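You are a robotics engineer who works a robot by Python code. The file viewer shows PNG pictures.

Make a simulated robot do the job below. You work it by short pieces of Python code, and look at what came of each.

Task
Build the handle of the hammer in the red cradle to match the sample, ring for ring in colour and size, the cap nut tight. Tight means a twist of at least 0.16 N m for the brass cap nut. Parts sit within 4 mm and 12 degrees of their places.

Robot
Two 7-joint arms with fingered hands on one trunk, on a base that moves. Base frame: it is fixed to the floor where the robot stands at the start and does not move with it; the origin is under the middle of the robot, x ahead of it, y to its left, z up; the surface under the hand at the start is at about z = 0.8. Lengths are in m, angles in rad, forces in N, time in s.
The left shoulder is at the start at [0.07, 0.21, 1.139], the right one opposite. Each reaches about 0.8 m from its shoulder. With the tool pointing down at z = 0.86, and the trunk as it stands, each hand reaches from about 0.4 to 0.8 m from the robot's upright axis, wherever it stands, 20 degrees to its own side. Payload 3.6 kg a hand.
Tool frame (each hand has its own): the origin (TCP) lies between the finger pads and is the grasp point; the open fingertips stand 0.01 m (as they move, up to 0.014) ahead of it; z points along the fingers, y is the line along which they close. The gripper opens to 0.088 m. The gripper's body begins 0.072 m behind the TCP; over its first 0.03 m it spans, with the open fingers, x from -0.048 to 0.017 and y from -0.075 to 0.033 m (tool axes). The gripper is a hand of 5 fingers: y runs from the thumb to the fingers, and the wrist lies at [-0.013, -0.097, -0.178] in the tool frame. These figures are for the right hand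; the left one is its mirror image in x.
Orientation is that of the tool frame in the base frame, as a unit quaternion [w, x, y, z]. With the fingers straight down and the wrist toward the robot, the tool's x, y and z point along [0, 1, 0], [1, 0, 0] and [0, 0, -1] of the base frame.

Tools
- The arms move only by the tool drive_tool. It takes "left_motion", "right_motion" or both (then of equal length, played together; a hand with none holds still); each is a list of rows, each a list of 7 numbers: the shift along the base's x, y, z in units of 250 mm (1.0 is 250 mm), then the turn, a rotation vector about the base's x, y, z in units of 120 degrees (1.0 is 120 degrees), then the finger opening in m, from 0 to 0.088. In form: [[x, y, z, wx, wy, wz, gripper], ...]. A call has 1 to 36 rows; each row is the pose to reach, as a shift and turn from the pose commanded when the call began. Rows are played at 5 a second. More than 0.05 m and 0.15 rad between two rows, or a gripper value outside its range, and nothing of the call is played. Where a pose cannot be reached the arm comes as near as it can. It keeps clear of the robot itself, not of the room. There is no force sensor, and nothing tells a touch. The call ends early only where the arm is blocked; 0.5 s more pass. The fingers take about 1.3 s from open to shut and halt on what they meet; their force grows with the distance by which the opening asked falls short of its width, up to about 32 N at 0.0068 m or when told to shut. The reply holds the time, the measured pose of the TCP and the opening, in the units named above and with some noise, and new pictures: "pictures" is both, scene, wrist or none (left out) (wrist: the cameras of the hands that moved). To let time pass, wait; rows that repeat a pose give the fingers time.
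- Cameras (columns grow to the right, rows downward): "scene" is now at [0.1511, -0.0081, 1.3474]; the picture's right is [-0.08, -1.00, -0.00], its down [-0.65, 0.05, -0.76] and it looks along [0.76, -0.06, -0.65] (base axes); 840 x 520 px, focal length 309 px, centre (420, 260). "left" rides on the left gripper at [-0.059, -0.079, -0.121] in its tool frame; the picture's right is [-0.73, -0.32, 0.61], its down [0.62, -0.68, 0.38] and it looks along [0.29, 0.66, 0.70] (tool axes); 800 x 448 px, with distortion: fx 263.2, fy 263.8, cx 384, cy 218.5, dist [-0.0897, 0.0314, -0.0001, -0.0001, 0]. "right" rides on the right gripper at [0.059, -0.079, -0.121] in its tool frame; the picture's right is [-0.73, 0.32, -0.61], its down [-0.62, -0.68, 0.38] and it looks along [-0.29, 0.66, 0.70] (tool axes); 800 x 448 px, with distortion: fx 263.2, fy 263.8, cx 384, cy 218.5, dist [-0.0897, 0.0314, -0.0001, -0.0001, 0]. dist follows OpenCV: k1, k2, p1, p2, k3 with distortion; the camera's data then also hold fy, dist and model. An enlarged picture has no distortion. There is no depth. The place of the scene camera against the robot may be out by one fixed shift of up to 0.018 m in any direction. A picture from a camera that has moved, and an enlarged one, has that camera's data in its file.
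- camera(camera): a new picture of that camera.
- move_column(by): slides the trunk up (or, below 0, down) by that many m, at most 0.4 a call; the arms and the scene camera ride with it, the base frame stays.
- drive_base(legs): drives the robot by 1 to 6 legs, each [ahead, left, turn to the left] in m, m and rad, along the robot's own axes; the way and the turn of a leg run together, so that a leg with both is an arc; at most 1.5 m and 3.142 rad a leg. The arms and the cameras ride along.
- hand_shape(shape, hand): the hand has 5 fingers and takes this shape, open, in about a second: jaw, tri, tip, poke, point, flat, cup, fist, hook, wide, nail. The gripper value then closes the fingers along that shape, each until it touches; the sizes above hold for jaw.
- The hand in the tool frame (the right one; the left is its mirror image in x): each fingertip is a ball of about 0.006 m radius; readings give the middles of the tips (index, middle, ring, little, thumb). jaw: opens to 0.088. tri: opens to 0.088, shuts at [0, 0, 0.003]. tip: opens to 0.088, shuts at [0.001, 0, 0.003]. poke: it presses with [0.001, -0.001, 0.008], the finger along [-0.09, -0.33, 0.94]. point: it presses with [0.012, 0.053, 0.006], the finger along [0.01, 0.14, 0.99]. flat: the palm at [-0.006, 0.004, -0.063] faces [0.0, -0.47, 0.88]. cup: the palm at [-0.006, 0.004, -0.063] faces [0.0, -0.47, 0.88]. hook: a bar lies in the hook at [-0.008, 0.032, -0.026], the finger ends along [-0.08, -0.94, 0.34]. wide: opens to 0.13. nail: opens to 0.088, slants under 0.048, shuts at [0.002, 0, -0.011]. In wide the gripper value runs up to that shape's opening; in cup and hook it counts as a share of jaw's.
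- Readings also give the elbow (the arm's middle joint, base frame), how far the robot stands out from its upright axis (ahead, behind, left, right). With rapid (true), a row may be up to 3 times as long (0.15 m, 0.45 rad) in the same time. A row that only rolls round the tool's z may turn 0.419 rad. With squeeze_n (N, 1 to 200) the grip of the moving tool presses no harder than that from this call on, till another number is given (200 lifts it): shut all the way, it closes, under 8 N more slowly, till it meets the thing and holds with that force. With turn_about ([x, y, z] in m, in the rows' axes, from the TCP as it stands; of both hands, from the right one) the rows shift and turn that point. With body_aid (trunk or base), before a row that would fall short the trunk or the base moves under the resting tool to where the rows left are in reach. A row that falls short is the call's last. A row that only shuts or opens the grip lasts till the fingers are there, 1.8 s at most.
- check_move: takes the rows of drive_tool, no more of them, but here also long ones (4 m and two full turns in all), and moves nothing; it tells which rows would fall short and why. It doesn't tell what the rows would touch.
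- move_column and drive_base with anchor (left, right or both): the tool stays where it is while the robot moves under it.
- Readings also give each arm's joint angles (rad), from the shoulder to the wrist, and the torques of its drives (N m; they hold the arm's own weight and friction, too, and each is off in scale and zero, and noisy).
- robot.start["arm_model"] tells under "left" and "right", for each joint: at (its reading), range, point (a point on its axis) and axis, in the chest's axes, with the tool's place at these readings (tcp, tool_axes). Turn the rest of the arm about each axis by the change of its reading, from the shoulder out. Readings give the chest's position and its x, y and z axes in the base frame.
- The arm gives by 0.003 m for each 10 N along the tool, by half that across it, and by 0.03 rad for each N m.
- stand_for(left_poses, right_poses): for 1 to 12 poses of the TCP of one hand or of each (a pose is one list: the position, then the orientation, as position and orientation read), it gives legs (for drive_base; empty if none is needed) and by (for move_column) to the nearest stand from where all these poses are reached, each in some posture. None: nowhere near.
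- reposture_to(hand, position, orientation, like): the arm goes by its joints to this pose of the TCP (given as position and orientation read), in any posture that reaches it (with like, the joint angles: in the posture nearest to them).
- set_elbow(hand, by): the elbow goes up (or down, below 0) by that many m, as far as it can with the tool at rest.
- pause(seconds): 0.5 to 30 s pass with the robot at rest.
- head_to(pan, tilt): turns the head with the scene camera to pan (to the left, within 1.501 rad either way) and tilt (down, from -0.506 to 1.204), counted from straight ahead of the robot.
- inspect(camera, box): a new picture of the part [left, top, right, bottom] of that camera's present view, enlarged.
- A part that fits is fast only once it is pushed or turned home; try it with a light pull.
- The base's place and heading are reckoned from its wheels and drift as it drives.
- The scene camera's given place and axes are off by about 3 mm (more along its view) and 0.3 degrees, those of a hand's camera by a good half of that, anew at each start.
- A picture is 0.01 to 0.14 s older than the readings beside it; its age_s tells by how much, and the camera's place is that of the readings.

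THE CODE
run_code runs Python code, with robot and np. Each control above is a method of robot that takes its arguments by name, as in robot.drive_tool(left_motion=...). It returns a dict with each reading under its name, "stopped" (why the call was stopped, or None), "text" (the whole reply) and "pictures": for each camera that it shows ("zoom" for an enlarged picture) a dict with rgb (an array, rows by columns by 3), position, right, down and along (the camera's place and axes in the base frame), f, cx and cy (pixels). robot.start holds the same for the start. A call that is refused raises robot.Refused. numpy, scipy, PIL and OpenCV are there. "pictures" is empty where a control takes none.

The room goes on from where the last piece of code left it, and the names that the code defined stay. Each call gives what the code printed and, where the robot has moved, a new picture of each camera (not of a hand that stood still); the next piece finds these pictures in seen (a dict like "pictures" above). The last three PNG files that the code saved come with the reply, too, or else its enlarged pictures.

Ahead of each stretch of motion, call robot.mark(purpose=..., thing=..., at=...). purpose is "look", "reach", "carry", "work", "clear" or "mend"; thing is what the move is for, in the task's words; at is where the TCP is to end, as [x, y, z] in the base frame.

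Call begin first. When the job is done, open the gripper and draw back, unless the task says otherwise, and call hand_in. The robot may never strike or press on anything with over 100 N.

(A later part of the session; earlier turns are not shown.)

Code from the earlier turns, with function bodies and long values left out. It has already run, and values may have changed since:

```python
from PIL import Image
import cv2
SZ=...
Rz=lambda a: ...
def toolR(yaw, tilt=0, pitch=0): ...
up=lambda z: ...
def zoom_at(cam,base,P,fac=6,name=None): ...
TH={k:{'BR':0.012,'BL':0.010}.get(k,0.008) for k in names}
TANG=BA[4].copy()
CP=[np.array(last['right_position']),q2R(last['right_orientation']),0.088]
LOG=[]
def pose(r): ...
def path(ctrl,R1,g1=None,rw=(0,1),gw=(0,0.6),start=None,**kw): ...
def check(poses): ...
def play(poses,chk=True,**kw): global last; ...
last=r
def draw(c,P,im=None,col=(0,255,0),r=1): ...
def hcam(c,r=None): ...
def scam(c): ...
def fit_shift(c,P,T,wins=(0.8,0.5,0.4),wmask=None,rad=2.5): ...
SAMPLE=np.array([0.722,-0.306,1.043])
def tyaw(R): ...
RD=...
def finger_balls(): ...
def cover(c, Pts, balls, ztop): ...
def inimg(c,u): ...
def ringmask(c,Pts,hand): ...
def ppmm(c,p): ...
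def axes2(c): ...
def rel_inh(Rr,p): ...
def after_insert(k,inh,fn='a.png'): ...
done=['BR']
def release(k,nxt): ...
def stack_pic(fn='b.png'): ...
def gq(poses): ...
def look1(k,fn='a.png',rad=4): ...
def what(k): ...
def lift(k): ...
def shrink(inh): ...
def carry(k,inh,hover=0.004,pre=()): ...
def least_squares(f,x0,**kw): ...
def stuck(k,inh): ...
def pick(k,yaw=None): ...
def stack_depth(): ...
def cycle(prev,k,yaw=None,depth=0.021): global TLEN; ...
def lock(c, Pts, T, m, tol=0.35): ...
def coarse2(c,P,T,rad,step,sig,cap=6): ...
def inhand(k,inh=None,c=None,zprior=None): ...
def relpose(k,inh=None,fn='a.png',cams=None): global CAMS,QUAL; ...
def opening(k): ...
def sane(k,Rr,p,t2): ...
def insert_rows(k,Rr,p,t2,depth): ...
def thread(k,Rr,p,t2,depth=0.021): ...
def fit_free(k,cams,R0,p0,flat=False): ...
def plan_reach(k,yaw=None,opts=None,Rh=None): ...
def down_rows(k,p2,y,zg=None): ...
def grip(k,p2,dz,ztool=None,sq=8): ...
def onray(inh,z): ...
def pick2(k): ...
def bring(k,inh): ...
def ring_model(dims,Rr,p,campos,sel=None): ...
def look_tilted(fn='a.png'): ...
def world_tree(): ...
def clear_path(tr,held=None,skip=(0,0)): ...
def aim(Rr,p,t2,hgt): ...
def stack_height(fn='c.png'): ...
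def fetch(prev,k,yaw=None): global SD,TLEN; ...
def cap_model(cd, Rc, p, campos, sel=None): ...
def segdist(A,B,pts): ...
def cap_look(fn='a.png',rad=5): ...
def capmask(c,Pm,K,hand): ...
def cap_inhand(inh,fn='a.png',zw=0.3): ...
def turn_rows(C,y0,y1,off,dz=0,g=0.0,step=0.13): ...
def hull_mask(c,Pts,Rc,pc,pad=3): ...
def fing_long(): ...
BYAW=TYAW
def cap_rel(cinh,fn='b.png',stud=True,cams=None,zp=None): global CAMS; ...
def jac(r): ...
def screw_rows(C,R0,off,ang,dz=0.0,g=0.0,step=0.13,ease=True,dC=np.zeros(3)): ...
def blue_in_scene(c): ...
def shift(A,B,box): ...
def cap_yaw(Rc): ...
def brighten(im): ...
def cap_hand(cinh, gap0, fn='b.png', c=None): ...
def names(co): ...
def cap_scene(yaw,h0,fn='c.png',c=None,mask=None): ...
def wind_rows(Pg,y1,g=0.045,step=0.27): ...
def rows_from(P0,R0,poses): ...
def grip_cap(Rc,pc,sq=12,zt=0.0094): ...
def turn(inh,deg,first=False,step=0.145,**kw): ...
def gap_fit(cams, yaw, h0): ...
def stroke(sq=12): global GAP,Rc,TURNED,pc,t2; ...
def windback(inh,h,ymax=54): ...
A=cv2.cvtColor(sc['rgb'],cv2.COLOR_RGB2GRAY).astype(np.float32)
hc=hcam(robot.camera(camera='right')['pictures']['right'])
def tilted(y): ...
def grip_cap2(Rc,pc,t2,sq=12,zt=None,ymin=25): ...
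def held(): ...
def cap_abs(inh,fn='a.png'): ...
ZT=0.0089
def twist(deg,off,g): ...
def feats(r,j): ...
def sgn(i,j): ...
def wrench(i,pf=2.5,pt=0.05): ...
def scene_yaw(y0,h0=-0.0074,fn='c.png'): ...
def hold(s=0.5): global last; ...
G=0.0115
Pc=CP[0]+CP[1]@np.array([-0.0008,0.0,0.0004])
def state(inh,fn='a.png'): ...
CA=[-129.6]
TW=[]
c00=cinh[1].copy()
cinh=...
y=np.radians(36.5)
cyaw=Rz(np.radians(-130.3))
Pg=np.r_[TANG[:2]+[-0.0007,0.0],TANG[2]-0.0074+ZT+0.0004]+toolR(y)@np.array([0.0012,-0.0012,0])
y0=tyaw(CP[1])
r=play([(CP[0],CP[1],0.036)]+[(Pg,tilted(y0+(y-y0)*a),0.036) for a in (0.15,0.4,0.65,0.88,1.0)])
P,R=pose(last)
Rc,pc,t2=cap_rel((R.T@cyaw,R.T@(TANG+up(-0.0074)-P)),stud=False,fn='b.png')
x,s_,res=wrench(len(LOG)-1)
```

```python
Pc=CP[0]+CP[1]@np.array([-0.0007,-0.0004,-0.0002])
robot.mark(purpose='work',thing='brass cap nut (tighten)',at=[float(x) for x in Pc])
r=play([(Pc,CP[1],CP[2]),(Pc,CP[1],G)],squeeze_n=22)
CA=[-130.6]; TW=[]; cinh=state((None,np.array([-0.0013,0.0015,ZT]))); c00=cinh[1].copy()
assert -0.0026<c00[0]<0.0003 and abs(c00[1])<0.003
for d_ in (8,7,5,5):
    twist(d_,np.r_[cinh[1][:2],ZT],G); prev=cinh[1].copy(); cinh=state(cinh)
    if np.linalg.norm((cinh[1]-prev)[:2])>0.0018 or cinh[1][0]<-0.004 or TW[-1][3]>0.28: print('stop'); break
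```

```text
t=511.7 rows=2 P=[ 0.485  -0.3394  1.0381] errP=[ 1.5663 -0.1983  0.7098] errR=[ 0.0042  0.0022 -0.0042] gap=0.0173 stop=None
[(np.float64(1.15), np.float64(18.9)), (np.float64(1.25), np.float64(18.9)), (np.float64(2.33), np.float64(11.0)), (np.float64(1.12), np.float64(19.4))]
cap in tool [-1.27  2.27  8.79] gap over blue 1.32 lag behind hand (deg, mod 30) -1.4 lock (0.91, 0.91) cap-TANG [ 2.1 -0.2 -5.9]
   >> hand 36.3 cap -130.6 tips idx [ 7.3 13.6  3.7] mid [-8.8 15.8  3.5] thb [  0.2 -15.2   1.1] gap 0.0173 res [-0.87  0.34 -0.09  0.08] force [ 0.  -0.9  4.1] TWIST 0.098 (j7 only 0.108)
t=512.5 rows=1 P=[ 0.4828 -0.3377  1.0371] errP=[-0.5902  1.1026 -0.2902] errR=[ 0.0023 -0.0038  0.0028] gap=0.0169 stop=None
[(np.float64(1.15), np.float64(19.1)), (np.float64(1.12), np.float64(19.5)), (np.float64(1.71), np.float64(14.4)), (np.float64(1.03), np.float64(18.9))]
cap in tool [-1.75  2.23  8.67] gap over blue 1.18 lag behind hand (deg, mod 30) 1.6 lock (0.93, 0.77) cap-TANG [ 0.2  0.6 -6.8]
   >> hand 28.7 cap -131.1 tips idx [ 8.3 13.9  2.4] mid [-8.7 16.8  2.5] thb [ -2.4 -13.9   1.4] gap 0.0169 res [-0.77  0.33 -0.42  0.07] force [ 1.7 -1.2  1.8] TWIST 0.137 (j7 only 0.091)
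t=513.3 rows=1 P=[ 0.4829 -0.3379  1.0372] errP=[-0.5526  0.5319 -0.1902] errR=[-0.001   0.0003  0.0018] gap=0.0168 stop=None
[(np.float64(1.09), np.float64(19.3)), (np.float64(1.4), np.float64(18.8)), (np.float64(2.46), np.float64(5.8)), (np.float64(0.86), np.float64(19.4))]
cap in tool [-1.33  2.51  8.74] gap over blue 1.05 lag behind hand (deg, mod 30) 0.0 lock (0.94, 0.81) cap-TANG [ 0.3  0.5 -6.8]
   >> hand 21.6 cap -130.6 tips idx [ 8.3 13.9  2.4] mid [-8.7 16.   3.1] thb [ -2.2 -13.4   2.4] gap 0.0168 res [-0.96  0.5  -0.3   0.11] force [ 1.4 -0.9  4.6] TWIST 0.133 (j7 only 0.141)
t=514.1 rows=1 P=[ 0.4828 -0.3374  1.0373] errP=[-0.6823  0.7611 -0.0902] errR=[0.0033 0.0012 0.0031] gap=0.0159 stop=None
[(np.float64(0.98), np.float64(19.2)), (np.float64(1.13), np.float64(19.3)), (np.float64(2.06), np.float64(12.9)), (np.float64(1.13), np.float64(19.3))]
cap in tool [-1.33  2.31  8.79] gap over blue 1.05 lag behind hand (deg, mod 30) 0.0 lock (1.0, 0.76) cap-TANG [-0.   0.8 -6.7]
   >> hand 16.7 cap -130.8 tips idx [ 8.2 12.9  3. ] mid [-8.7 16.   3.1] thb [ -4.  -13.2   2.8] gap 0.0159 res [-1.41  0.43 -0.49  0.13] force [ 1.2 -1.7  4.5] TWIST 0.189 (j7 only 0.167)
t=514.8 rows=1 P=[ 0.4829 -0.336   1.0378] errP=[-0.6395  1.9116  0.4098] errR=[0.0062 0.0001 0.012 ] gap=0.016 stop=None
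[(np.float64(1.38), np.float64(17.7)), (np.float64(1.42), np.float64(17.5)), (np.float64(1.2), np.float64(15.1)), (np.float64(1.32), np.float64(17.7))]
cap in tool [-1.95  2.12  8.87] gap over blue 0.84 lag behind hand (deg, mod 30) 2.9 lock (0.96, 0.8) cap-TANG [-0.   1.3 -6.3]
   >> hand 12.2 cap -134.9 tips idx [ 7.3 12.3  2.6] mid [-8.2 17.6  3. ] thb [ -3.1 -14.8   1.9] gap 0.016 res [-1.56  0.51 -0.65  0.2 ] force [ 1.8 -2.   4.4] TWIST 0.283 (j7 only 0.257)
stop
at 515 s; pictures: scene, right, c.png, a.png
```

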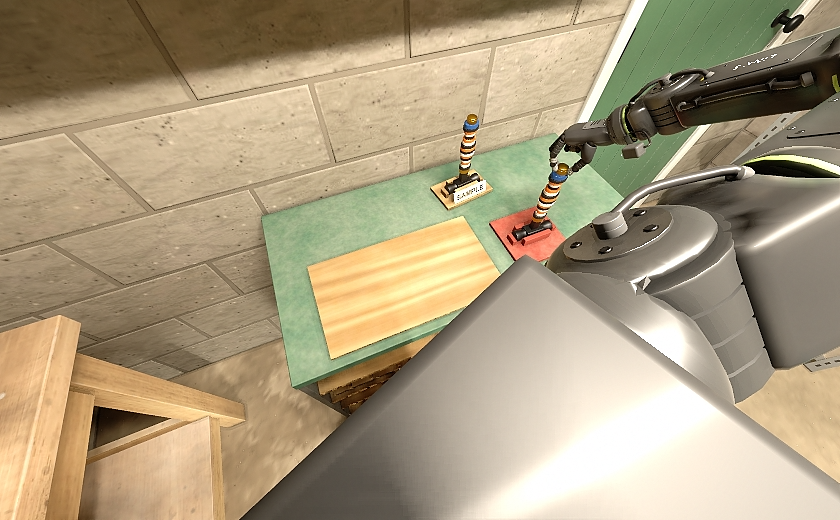

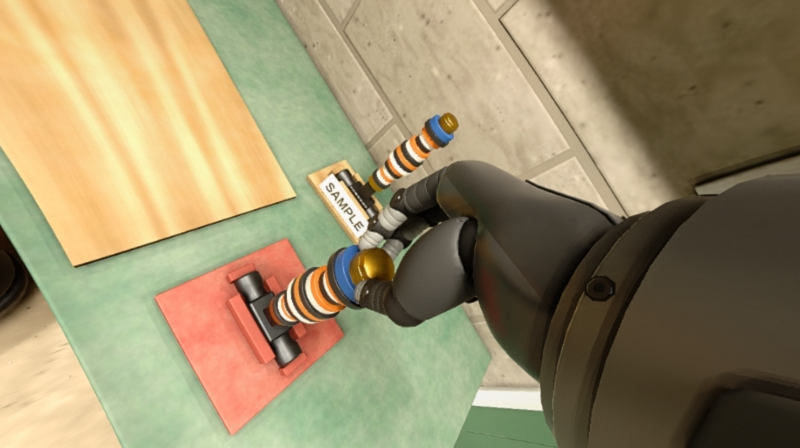

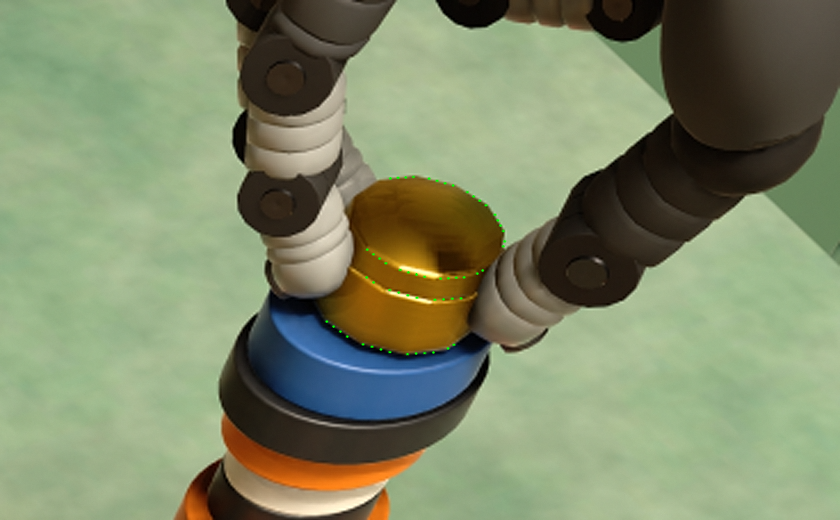

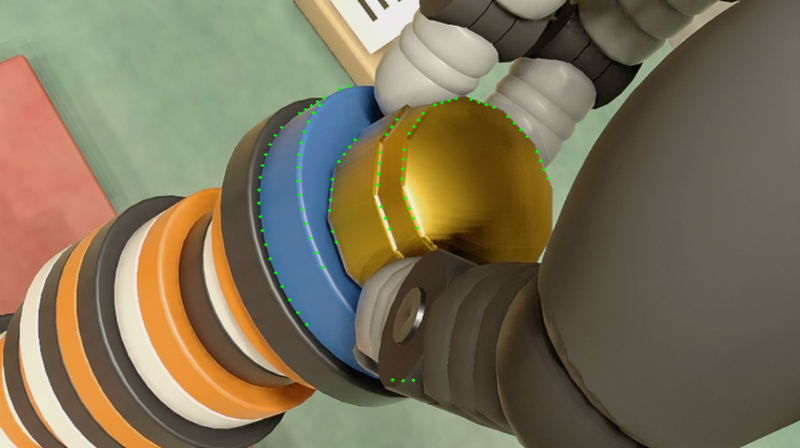

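```python
CA[0]=-132.4
twist(4,np.r_[cinh[1][:2],ZT],G); cinh=state(cinh)
```

```text
t=515.6 rows=1 P=[ 0.4829 -0.3378  1.0394] errP=[-0.7459 -0.0785  2.0098] errR=[0.0075 0.     0.008 ] gap=0.0156 stop=None
[(np.float64(5.66), np.float64(18.9)), (np.float64(8.39), np.float64(13.0)), (np.float64(9.13), np.float64(11.5)), (np.float64(6.48), np.float64(17.5))]
cap in tool [-1.58  4.63  9.05] gap over blue -0.89 lag behind hand (deg, mod 30) -2.5 lock (0.46, 0.21) cap-TANG [ 2.3  0.  -4.8]
   >> hand 7.9 cap -131.1 tips idx [6.  5.6 1.8] mid [-9.1  9.5  0.2] thb [11.2  0.6 -2.8] gap 0.0156 res [-1.07 -0.18 -0.46 -0.06] force [-0.5 -2.4 -0.7] TWIST 0.031 (j7 only -0.078)
at 516 s; pictures: scene, right, c.png, a.png
```

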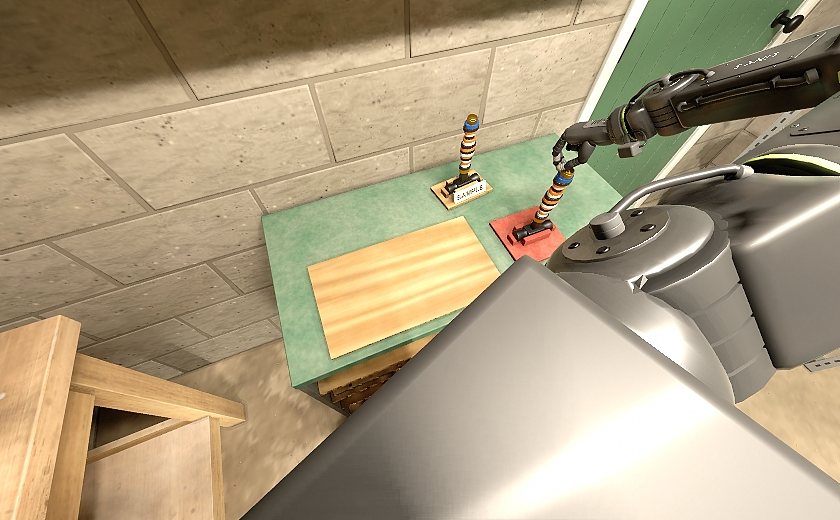

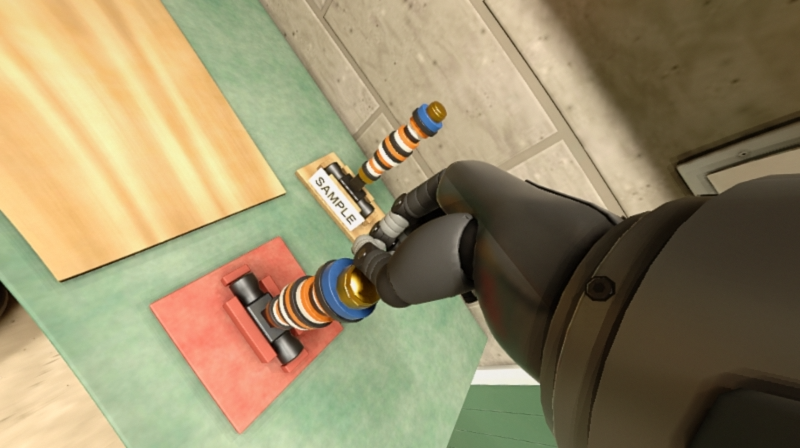

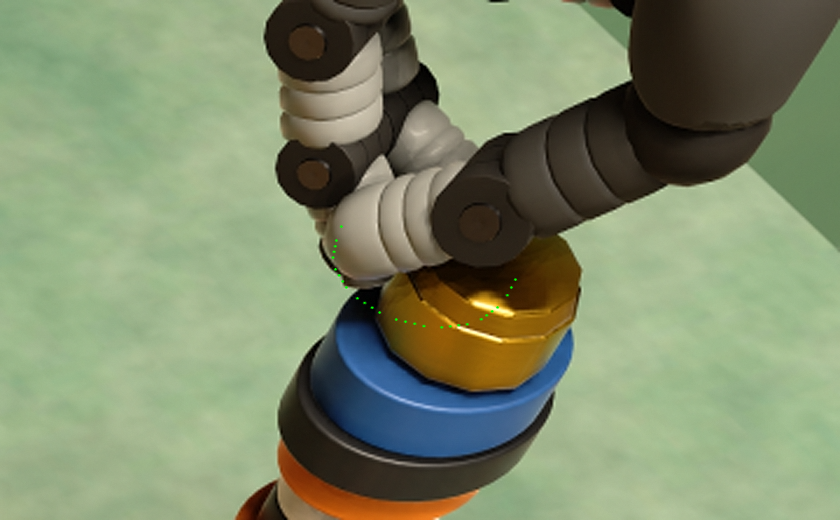

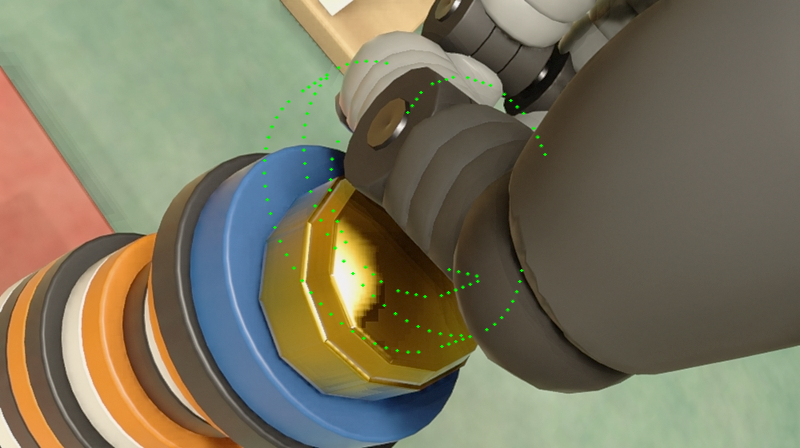

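```python
P0=CP[0].copy(); d=CP[1]@np.array([0.0,0.013,0]); d[2]=0
rows=[(P0+d*a+up(z_),CP[1],G) for a,z_ in ((0.1,0.0005),(0.3,0.002),(0.52,0.004),(0.74,0.0065),(0.9,0.01),(1,0.015),(1,0.02),(1,0.023))]
robot.mark(purpose='clear',thing='brass cap nut (let go)',at=[float(x) for x in rows[-1][0]])
r=play(rows+[(rows[-1][0],CP[1],0.06)],squeeze_n=12); print(r['right_joint torques'],r['right_fingertips'])
print('cap yaw mod 30',scene_yaw(np.radians(-132)))
P,R=pose(last); Rc,pc,t2=cap_rel((R.T@Rz(np.radians(-132)),R.T@(TANG+up(-0.0074)-P)),stud=False,fn='b.png'); print('cap yaw',np.degrees(cap_yaw(Rc)))
z=scam(zoom_at('scene',scam(robot.camera(camera='scene')['pictures']['scene']),TANG-up(0.11),4,'a'))
```

```text
t=518.8 rows=9 P=[ 0.4961 -0.3359  1.0608] errP=[-0.4268  0.1257  0.4098] errR=[0.0003 0.0038 0.0007] gap=0.0611 stop=None
[1.39, 11.97, 3.53, -2.88, 0.3, 0.06, -0.03] [[0.0083, 0.0361, 0.0036], [-0.0082, 0.0357, 0.0029], [-0.0206, -0.0055, -0.0463], [-0.0301, -0.0067, -0.0519], [-0.0007, -0.0371, 0.0026]]
[(np.float64(1.75), np.float64(15.5)), (np.float64(1.74), np.float64(15.3)), (np.float64(1.82), np.float64(13.1)), (np.float64(1.75), np.float64(15.8))]
cap yaw mod 30 15.299501463922837
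cap underside - stud top (x,y,z) [-0.4   0.19 -7.48] tilt deg [0.3 0.3] in tool [ -0.89 -12.3   31.53] turn in hand -1.7 lock [0.86, 0.81, 0, 0.93, 0.89, 0] tang-map [-0.3  0.2  1.1] scene shift [-0.8  0.1] blue yaw 76.7
cap yaw -133.7262578340782
at 519 s; pictures: scene, right, c.png, b.png, a.png
```

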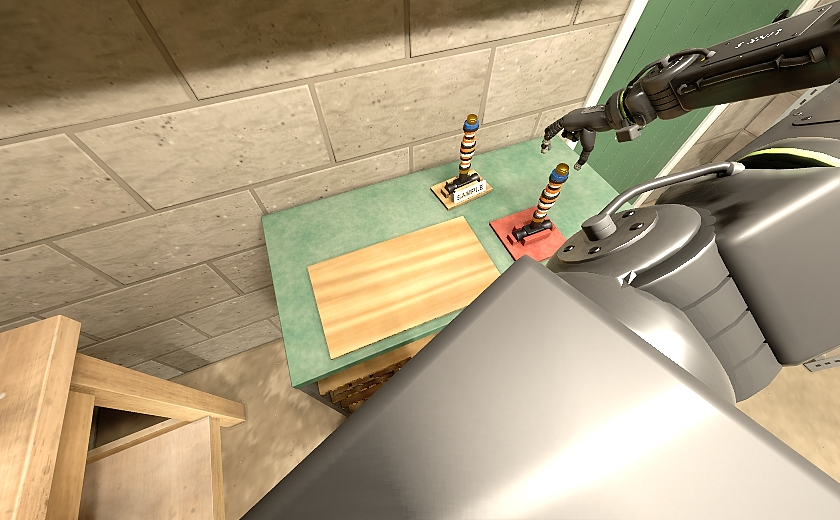

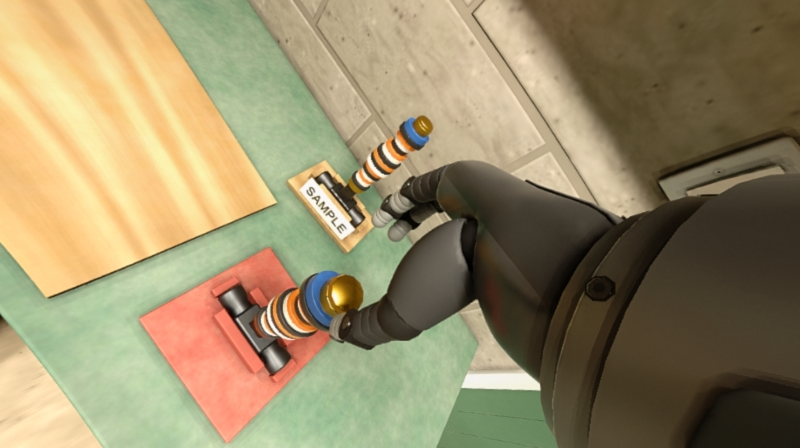

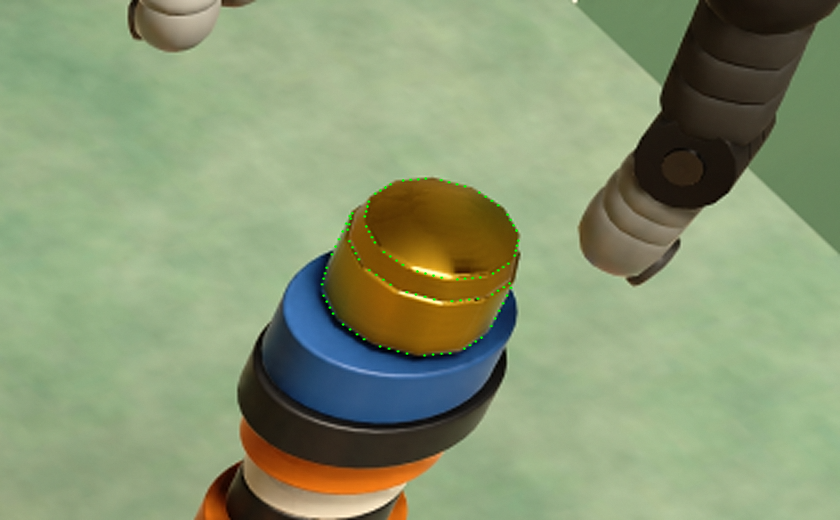

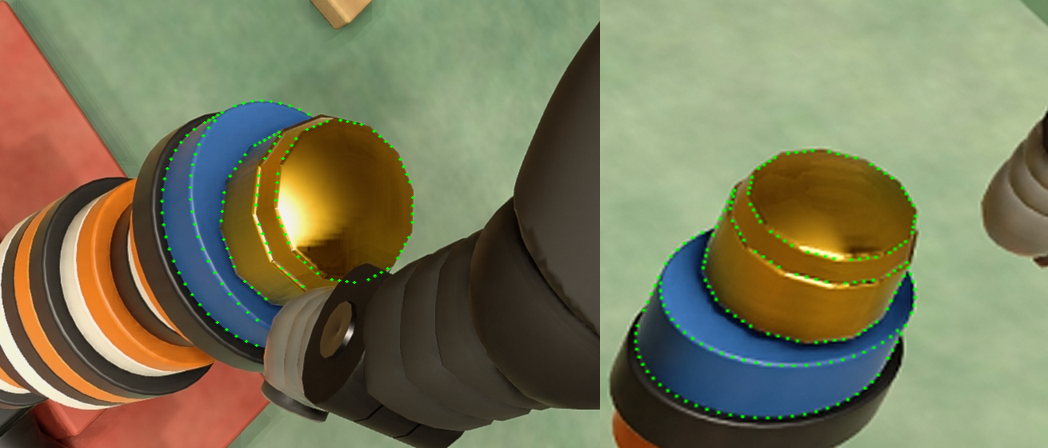

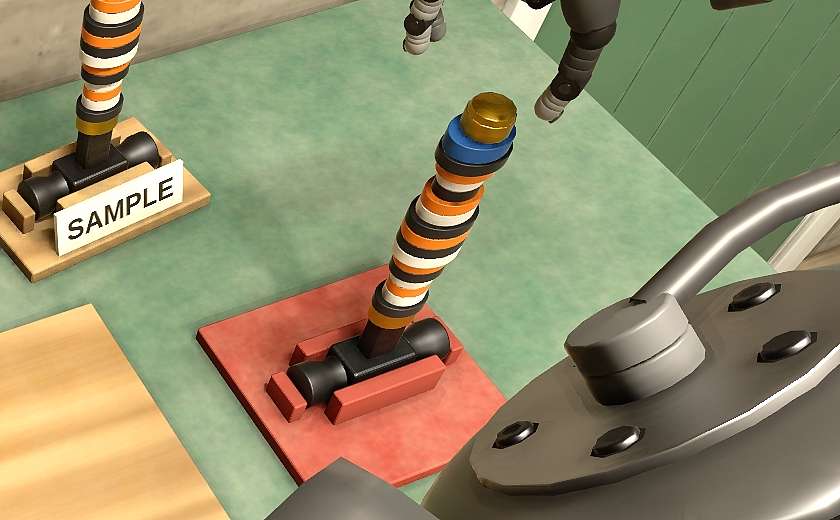

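```python
P0=CP[0].copy(); Pe=np.array([0.47,-0.19,1.14]); Re=toolR(np.radians(-15))
s_end=scam(robot.camera(camera='scene')['pictures']['scene'])
zA=scam(zoom_at('scene',s_end,TANG-up(0.085),6)); zB=scam(zoom_at('scene',s_end,SAMPLE-up(0.09),6))
Image.fromarray(np.hstack([zB['rgb'][:,220:620],zA['rgb'][:,220:620]])).save('a.png')
tr=gq(path([P0+up(0.05),np.r_[(P0[:2]+Pe[:2])/2,1.14],Pe],Re,0.088,rw=(0.2,0.9),gw=(0.1,0.7)))
print(len(tr),clear_path(tr),check(tr))
robot.mark(purpose='clear',thing='finished hammer handle',at=[float(x) for x in Pe])
r=play(tr); print(r['right_joint angles'])
hc=hcam(robot.camera(camera='right')['pictures']['right'])
hA=hcam(zoom_at('right',hc,TANG-up(0.095),3.6)); hB=hcam(zoom_at('right',hc,SAMPLE-up(0.1),3.6))
Image.fromarray(hA['rgb']).save('b.png'); Image.fromarray(hB['rgb']).save('c.png')
```

```text
8 {'tang': 0.0234, 'sample': 0.1588} (False, 'right hand would fall short: row 6, 7, 8 (row 6: joint 2 at its end (1 is at the shoulder); short by 0.015 m and 0.035 rad; another posture of the arm reaches the last pose; with body_aid the robot looks for a place from which the rows are in reach)')
Traceback (most recent call last):
  File "code162", line 8, in <module>
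    r=play(tr); print(r['right_joint angles'])
  File "code27", line 41, in play
    if not ok: raise RuntimeError(t)
               ^^^^^^^^^^^^^^^^^^^^^
RuntimeError: right hand would fall short: row 6, 7, 8 (row 6: joint 2 at its end (1 is at the shoulder); short by 0.015 m and 0.035 rad; another posture of the arm reaches the last pose; with body_aid the robot looks for a place from which the rows are in reach)
at 519 s; pictures: scene, a.png
```

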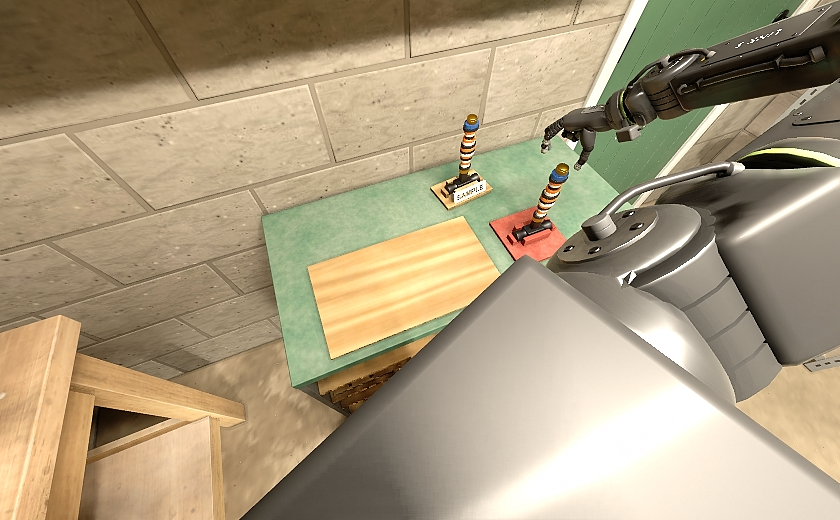

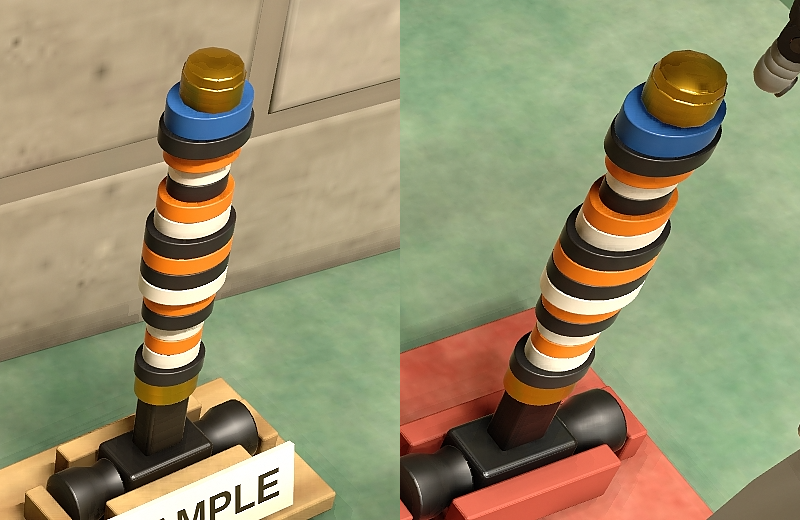

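```python
for Pe,yw in (((0.52,-0.19,1.10),-10),((0.54,-0.17,1.09),-5),((0.55,-0.17,1.08),0),((0.50,-0.34,1.16),8)):
    Pe=np.array(Pe); Re=toolR(np.radians(yw))
    tr=gq(path([P0+up(0.045),np.r_[(P0[:2]+Pe[:2])/2,max(1.11,Pe[2])],Pe],Re,0.088,rw=(0.2,0.9),gw=(0.1,0.7)))
    cl=clear_path(tr); ok,t=check(tr); print(Pe,len(tr),cl,t[:100])
    if ok and cl['tang']>0.015 and cl['sample']>0.05: break
assert ok
robot.mark(purpose='clear',thing='finished hammer handle',at=[float(x) for x in Pe])
r=play(tr); print(r['right_joint angles'])
hc=hcam(robot.camera(camera='right')['pictures']['right'])
hA=hcam(zoom_at('right',hc,TANG-up(0.095),3.2)); hB=hcam(zoom_at('right',hc,SAMPLE-up(0.1),3.2))
Image.fromarray(hA['rgb']).save('b.png'); Image.fromarray(hB['rgb']).save('c.png')
```

```text
[ 0.52 -0.19  1.1 ] 7 {'tang': 0.0234, 'sample': 0.1501} every row is in reach
t=520.9 rows=7 P=[ 0.5217 -0.1882  1.1005] errP=[1.7 1.8 0.5] errR=[-0.0013  0.0015  0.0032] gap=0.083 stop=None
[0.119, 2.443, -0.949, 2.306, 0.044, -0.15, 2.222]
at 521 s; pictures: scene, right, b.png, c.png
```

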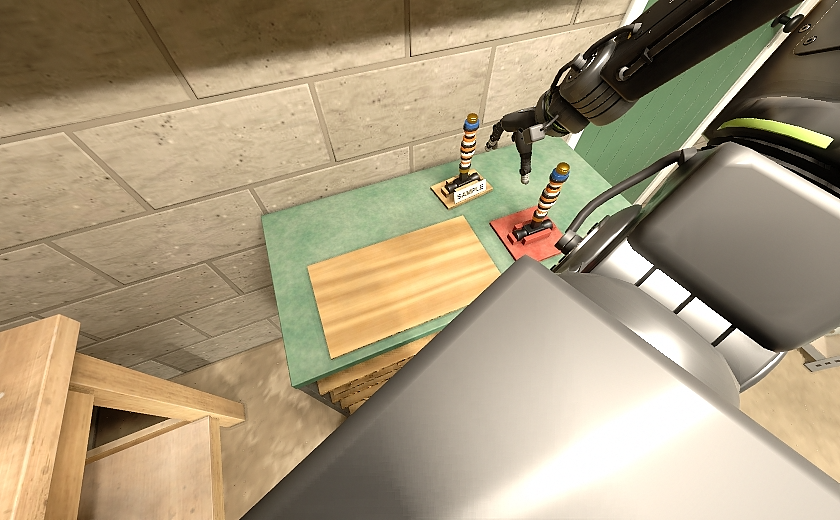

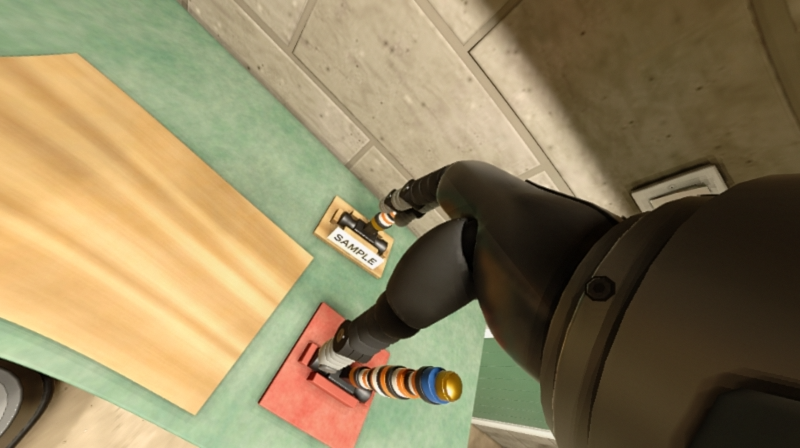

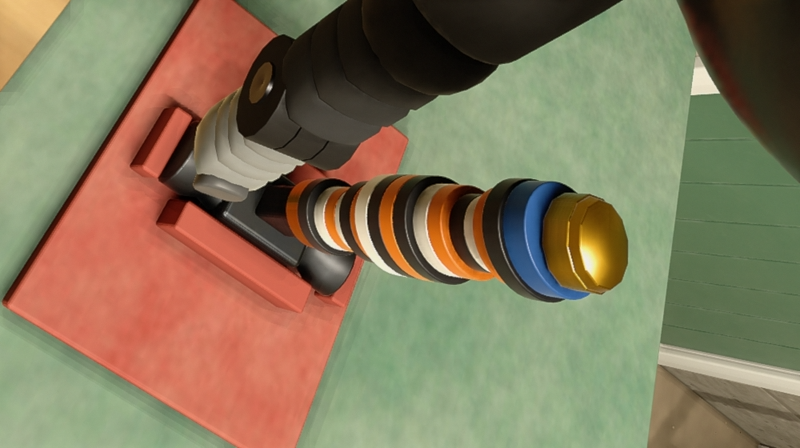

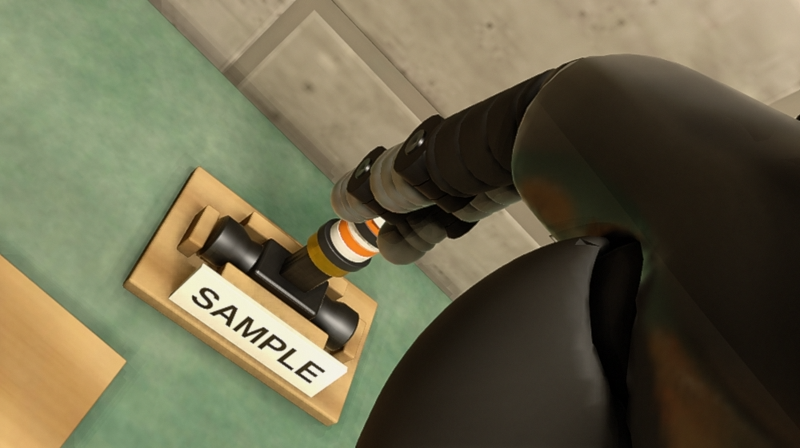

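```python
s_=scam(robot.camera(camera='scene')['pictures']['scene'])
ims=[]
for nm,top,yws in (('sample',SAMPLE-up(0.007),np.radians([60,70,80,90,100])),('built',TANG,[BYAW])):
    c=scam(zoom_at('scene',s_,top-up(0.08),6)); best=None
    for yw in yws:
        pts=[];ts=[];ids=[]; z=-0.0089
        for i,j in enumerate(done[::-1]):
            Pm,T,sel,kind=ring_model(RD[SZ[j]],Rz(yw),top+up(z),c['position']); m=kind==4 if (kind==4).any() else kind==2
            pts.append(Pm[m]); ts.append(T[m]); ids+=[j]*m.sum(); z-=TH[j]
        pts=np.vstack(pts); ts=np.vstack(ts); d,e=fit_shift(c,pts,ts,rad=7); q=lock(c,pts+d,ts,np.ones(len(pts)),tol=0.7)
        if best is None or q>best[0]: best=(q,yw,pts+d)
    print(nm,best[0],np.degrees(best[1])); ims.append(cv2.resize(draw(c,best[2],r=0.6)[20:500,260:580],None,fx=1.7,fy=1.7,interpolation=cv2.INTER_CUBIC))
Image.fromarray(np.hstack(ims)).save('a.png')
print([SZ[j] for j in done]); print('nut yaw mod 30',scene_yaw(np.radians(-134),fn=None))
B=cv2.cvtColor(s_['rgb'],cv2.COLOR_RGB2GRAY).astype(np.float32)
for nm,box in (('sample label',(440,170,495,205)),('head',(505,220,545,245)),('handle mid',(532,196,560,220)),('plate corner',(486,212,510,235)),('board',(300,255,330,290))): print(nm,shift(A,B,box))
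```

```text
sample 0.89 90.0
built 0.87 75.5858265144762
['BR', 'M', 'S', 'S', 'S', 'M', 'M', 'L', 'L', 'L', 'L', 'M', 'M', 'S', 'S', 'M', 'L', 'BL']
[(np.float64(1.57), np.float64(15.2)), (np.float64(1.72), np.float64(15.0)), (np.float64(2.62), np.float64(7.1)), (np.float64(1.7), np.float64(15.5))]
nut yaw mod 30 15.173148935618201
sample label (array([ 0.15, -0.25], dtype=float32), 0.981)
head (array([ 0.3 , -0.37], dtype=float32), 0.945)
handle mid (array([ 0.71, -0.39], dtype=float32), 0.934)
plate corner (array([-0.37, -1.21], dtype=float32), 0.84)
board (array([ 0.02, -0.3 ], dtype=float32), 0.903)
at 521 s; pictures: a.png
```

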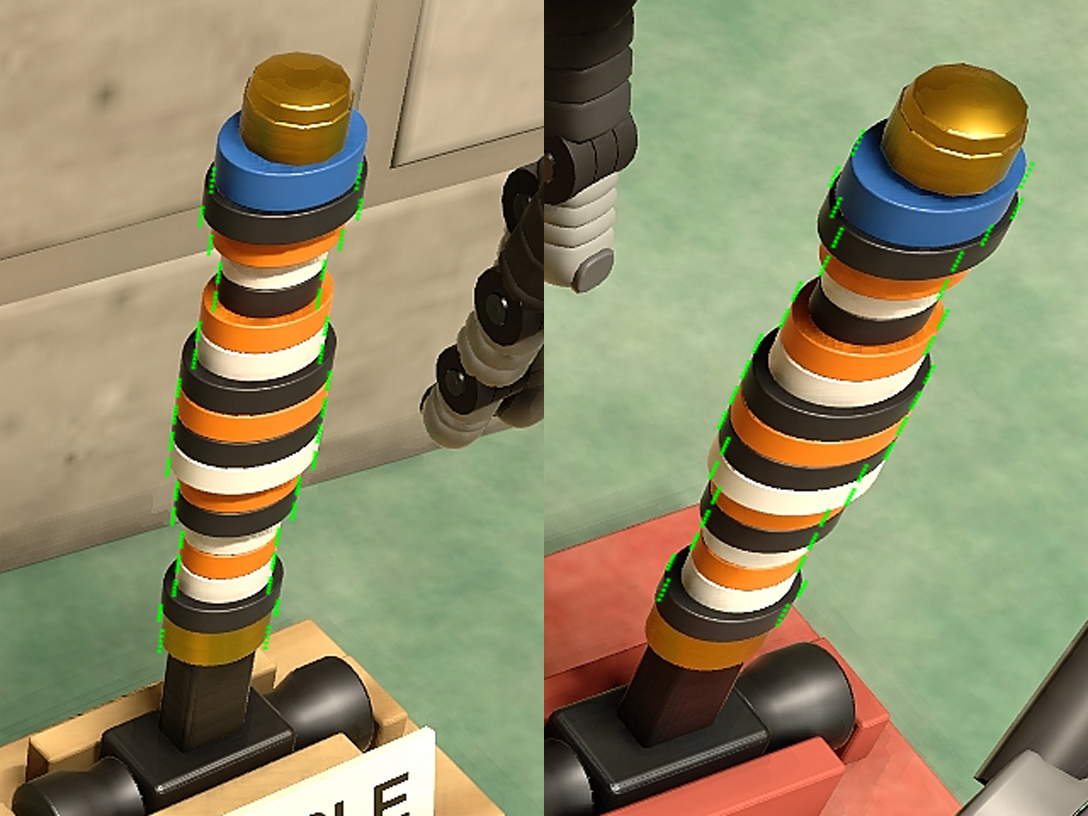

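Request:
hand_in()

```text
Handed in.
```

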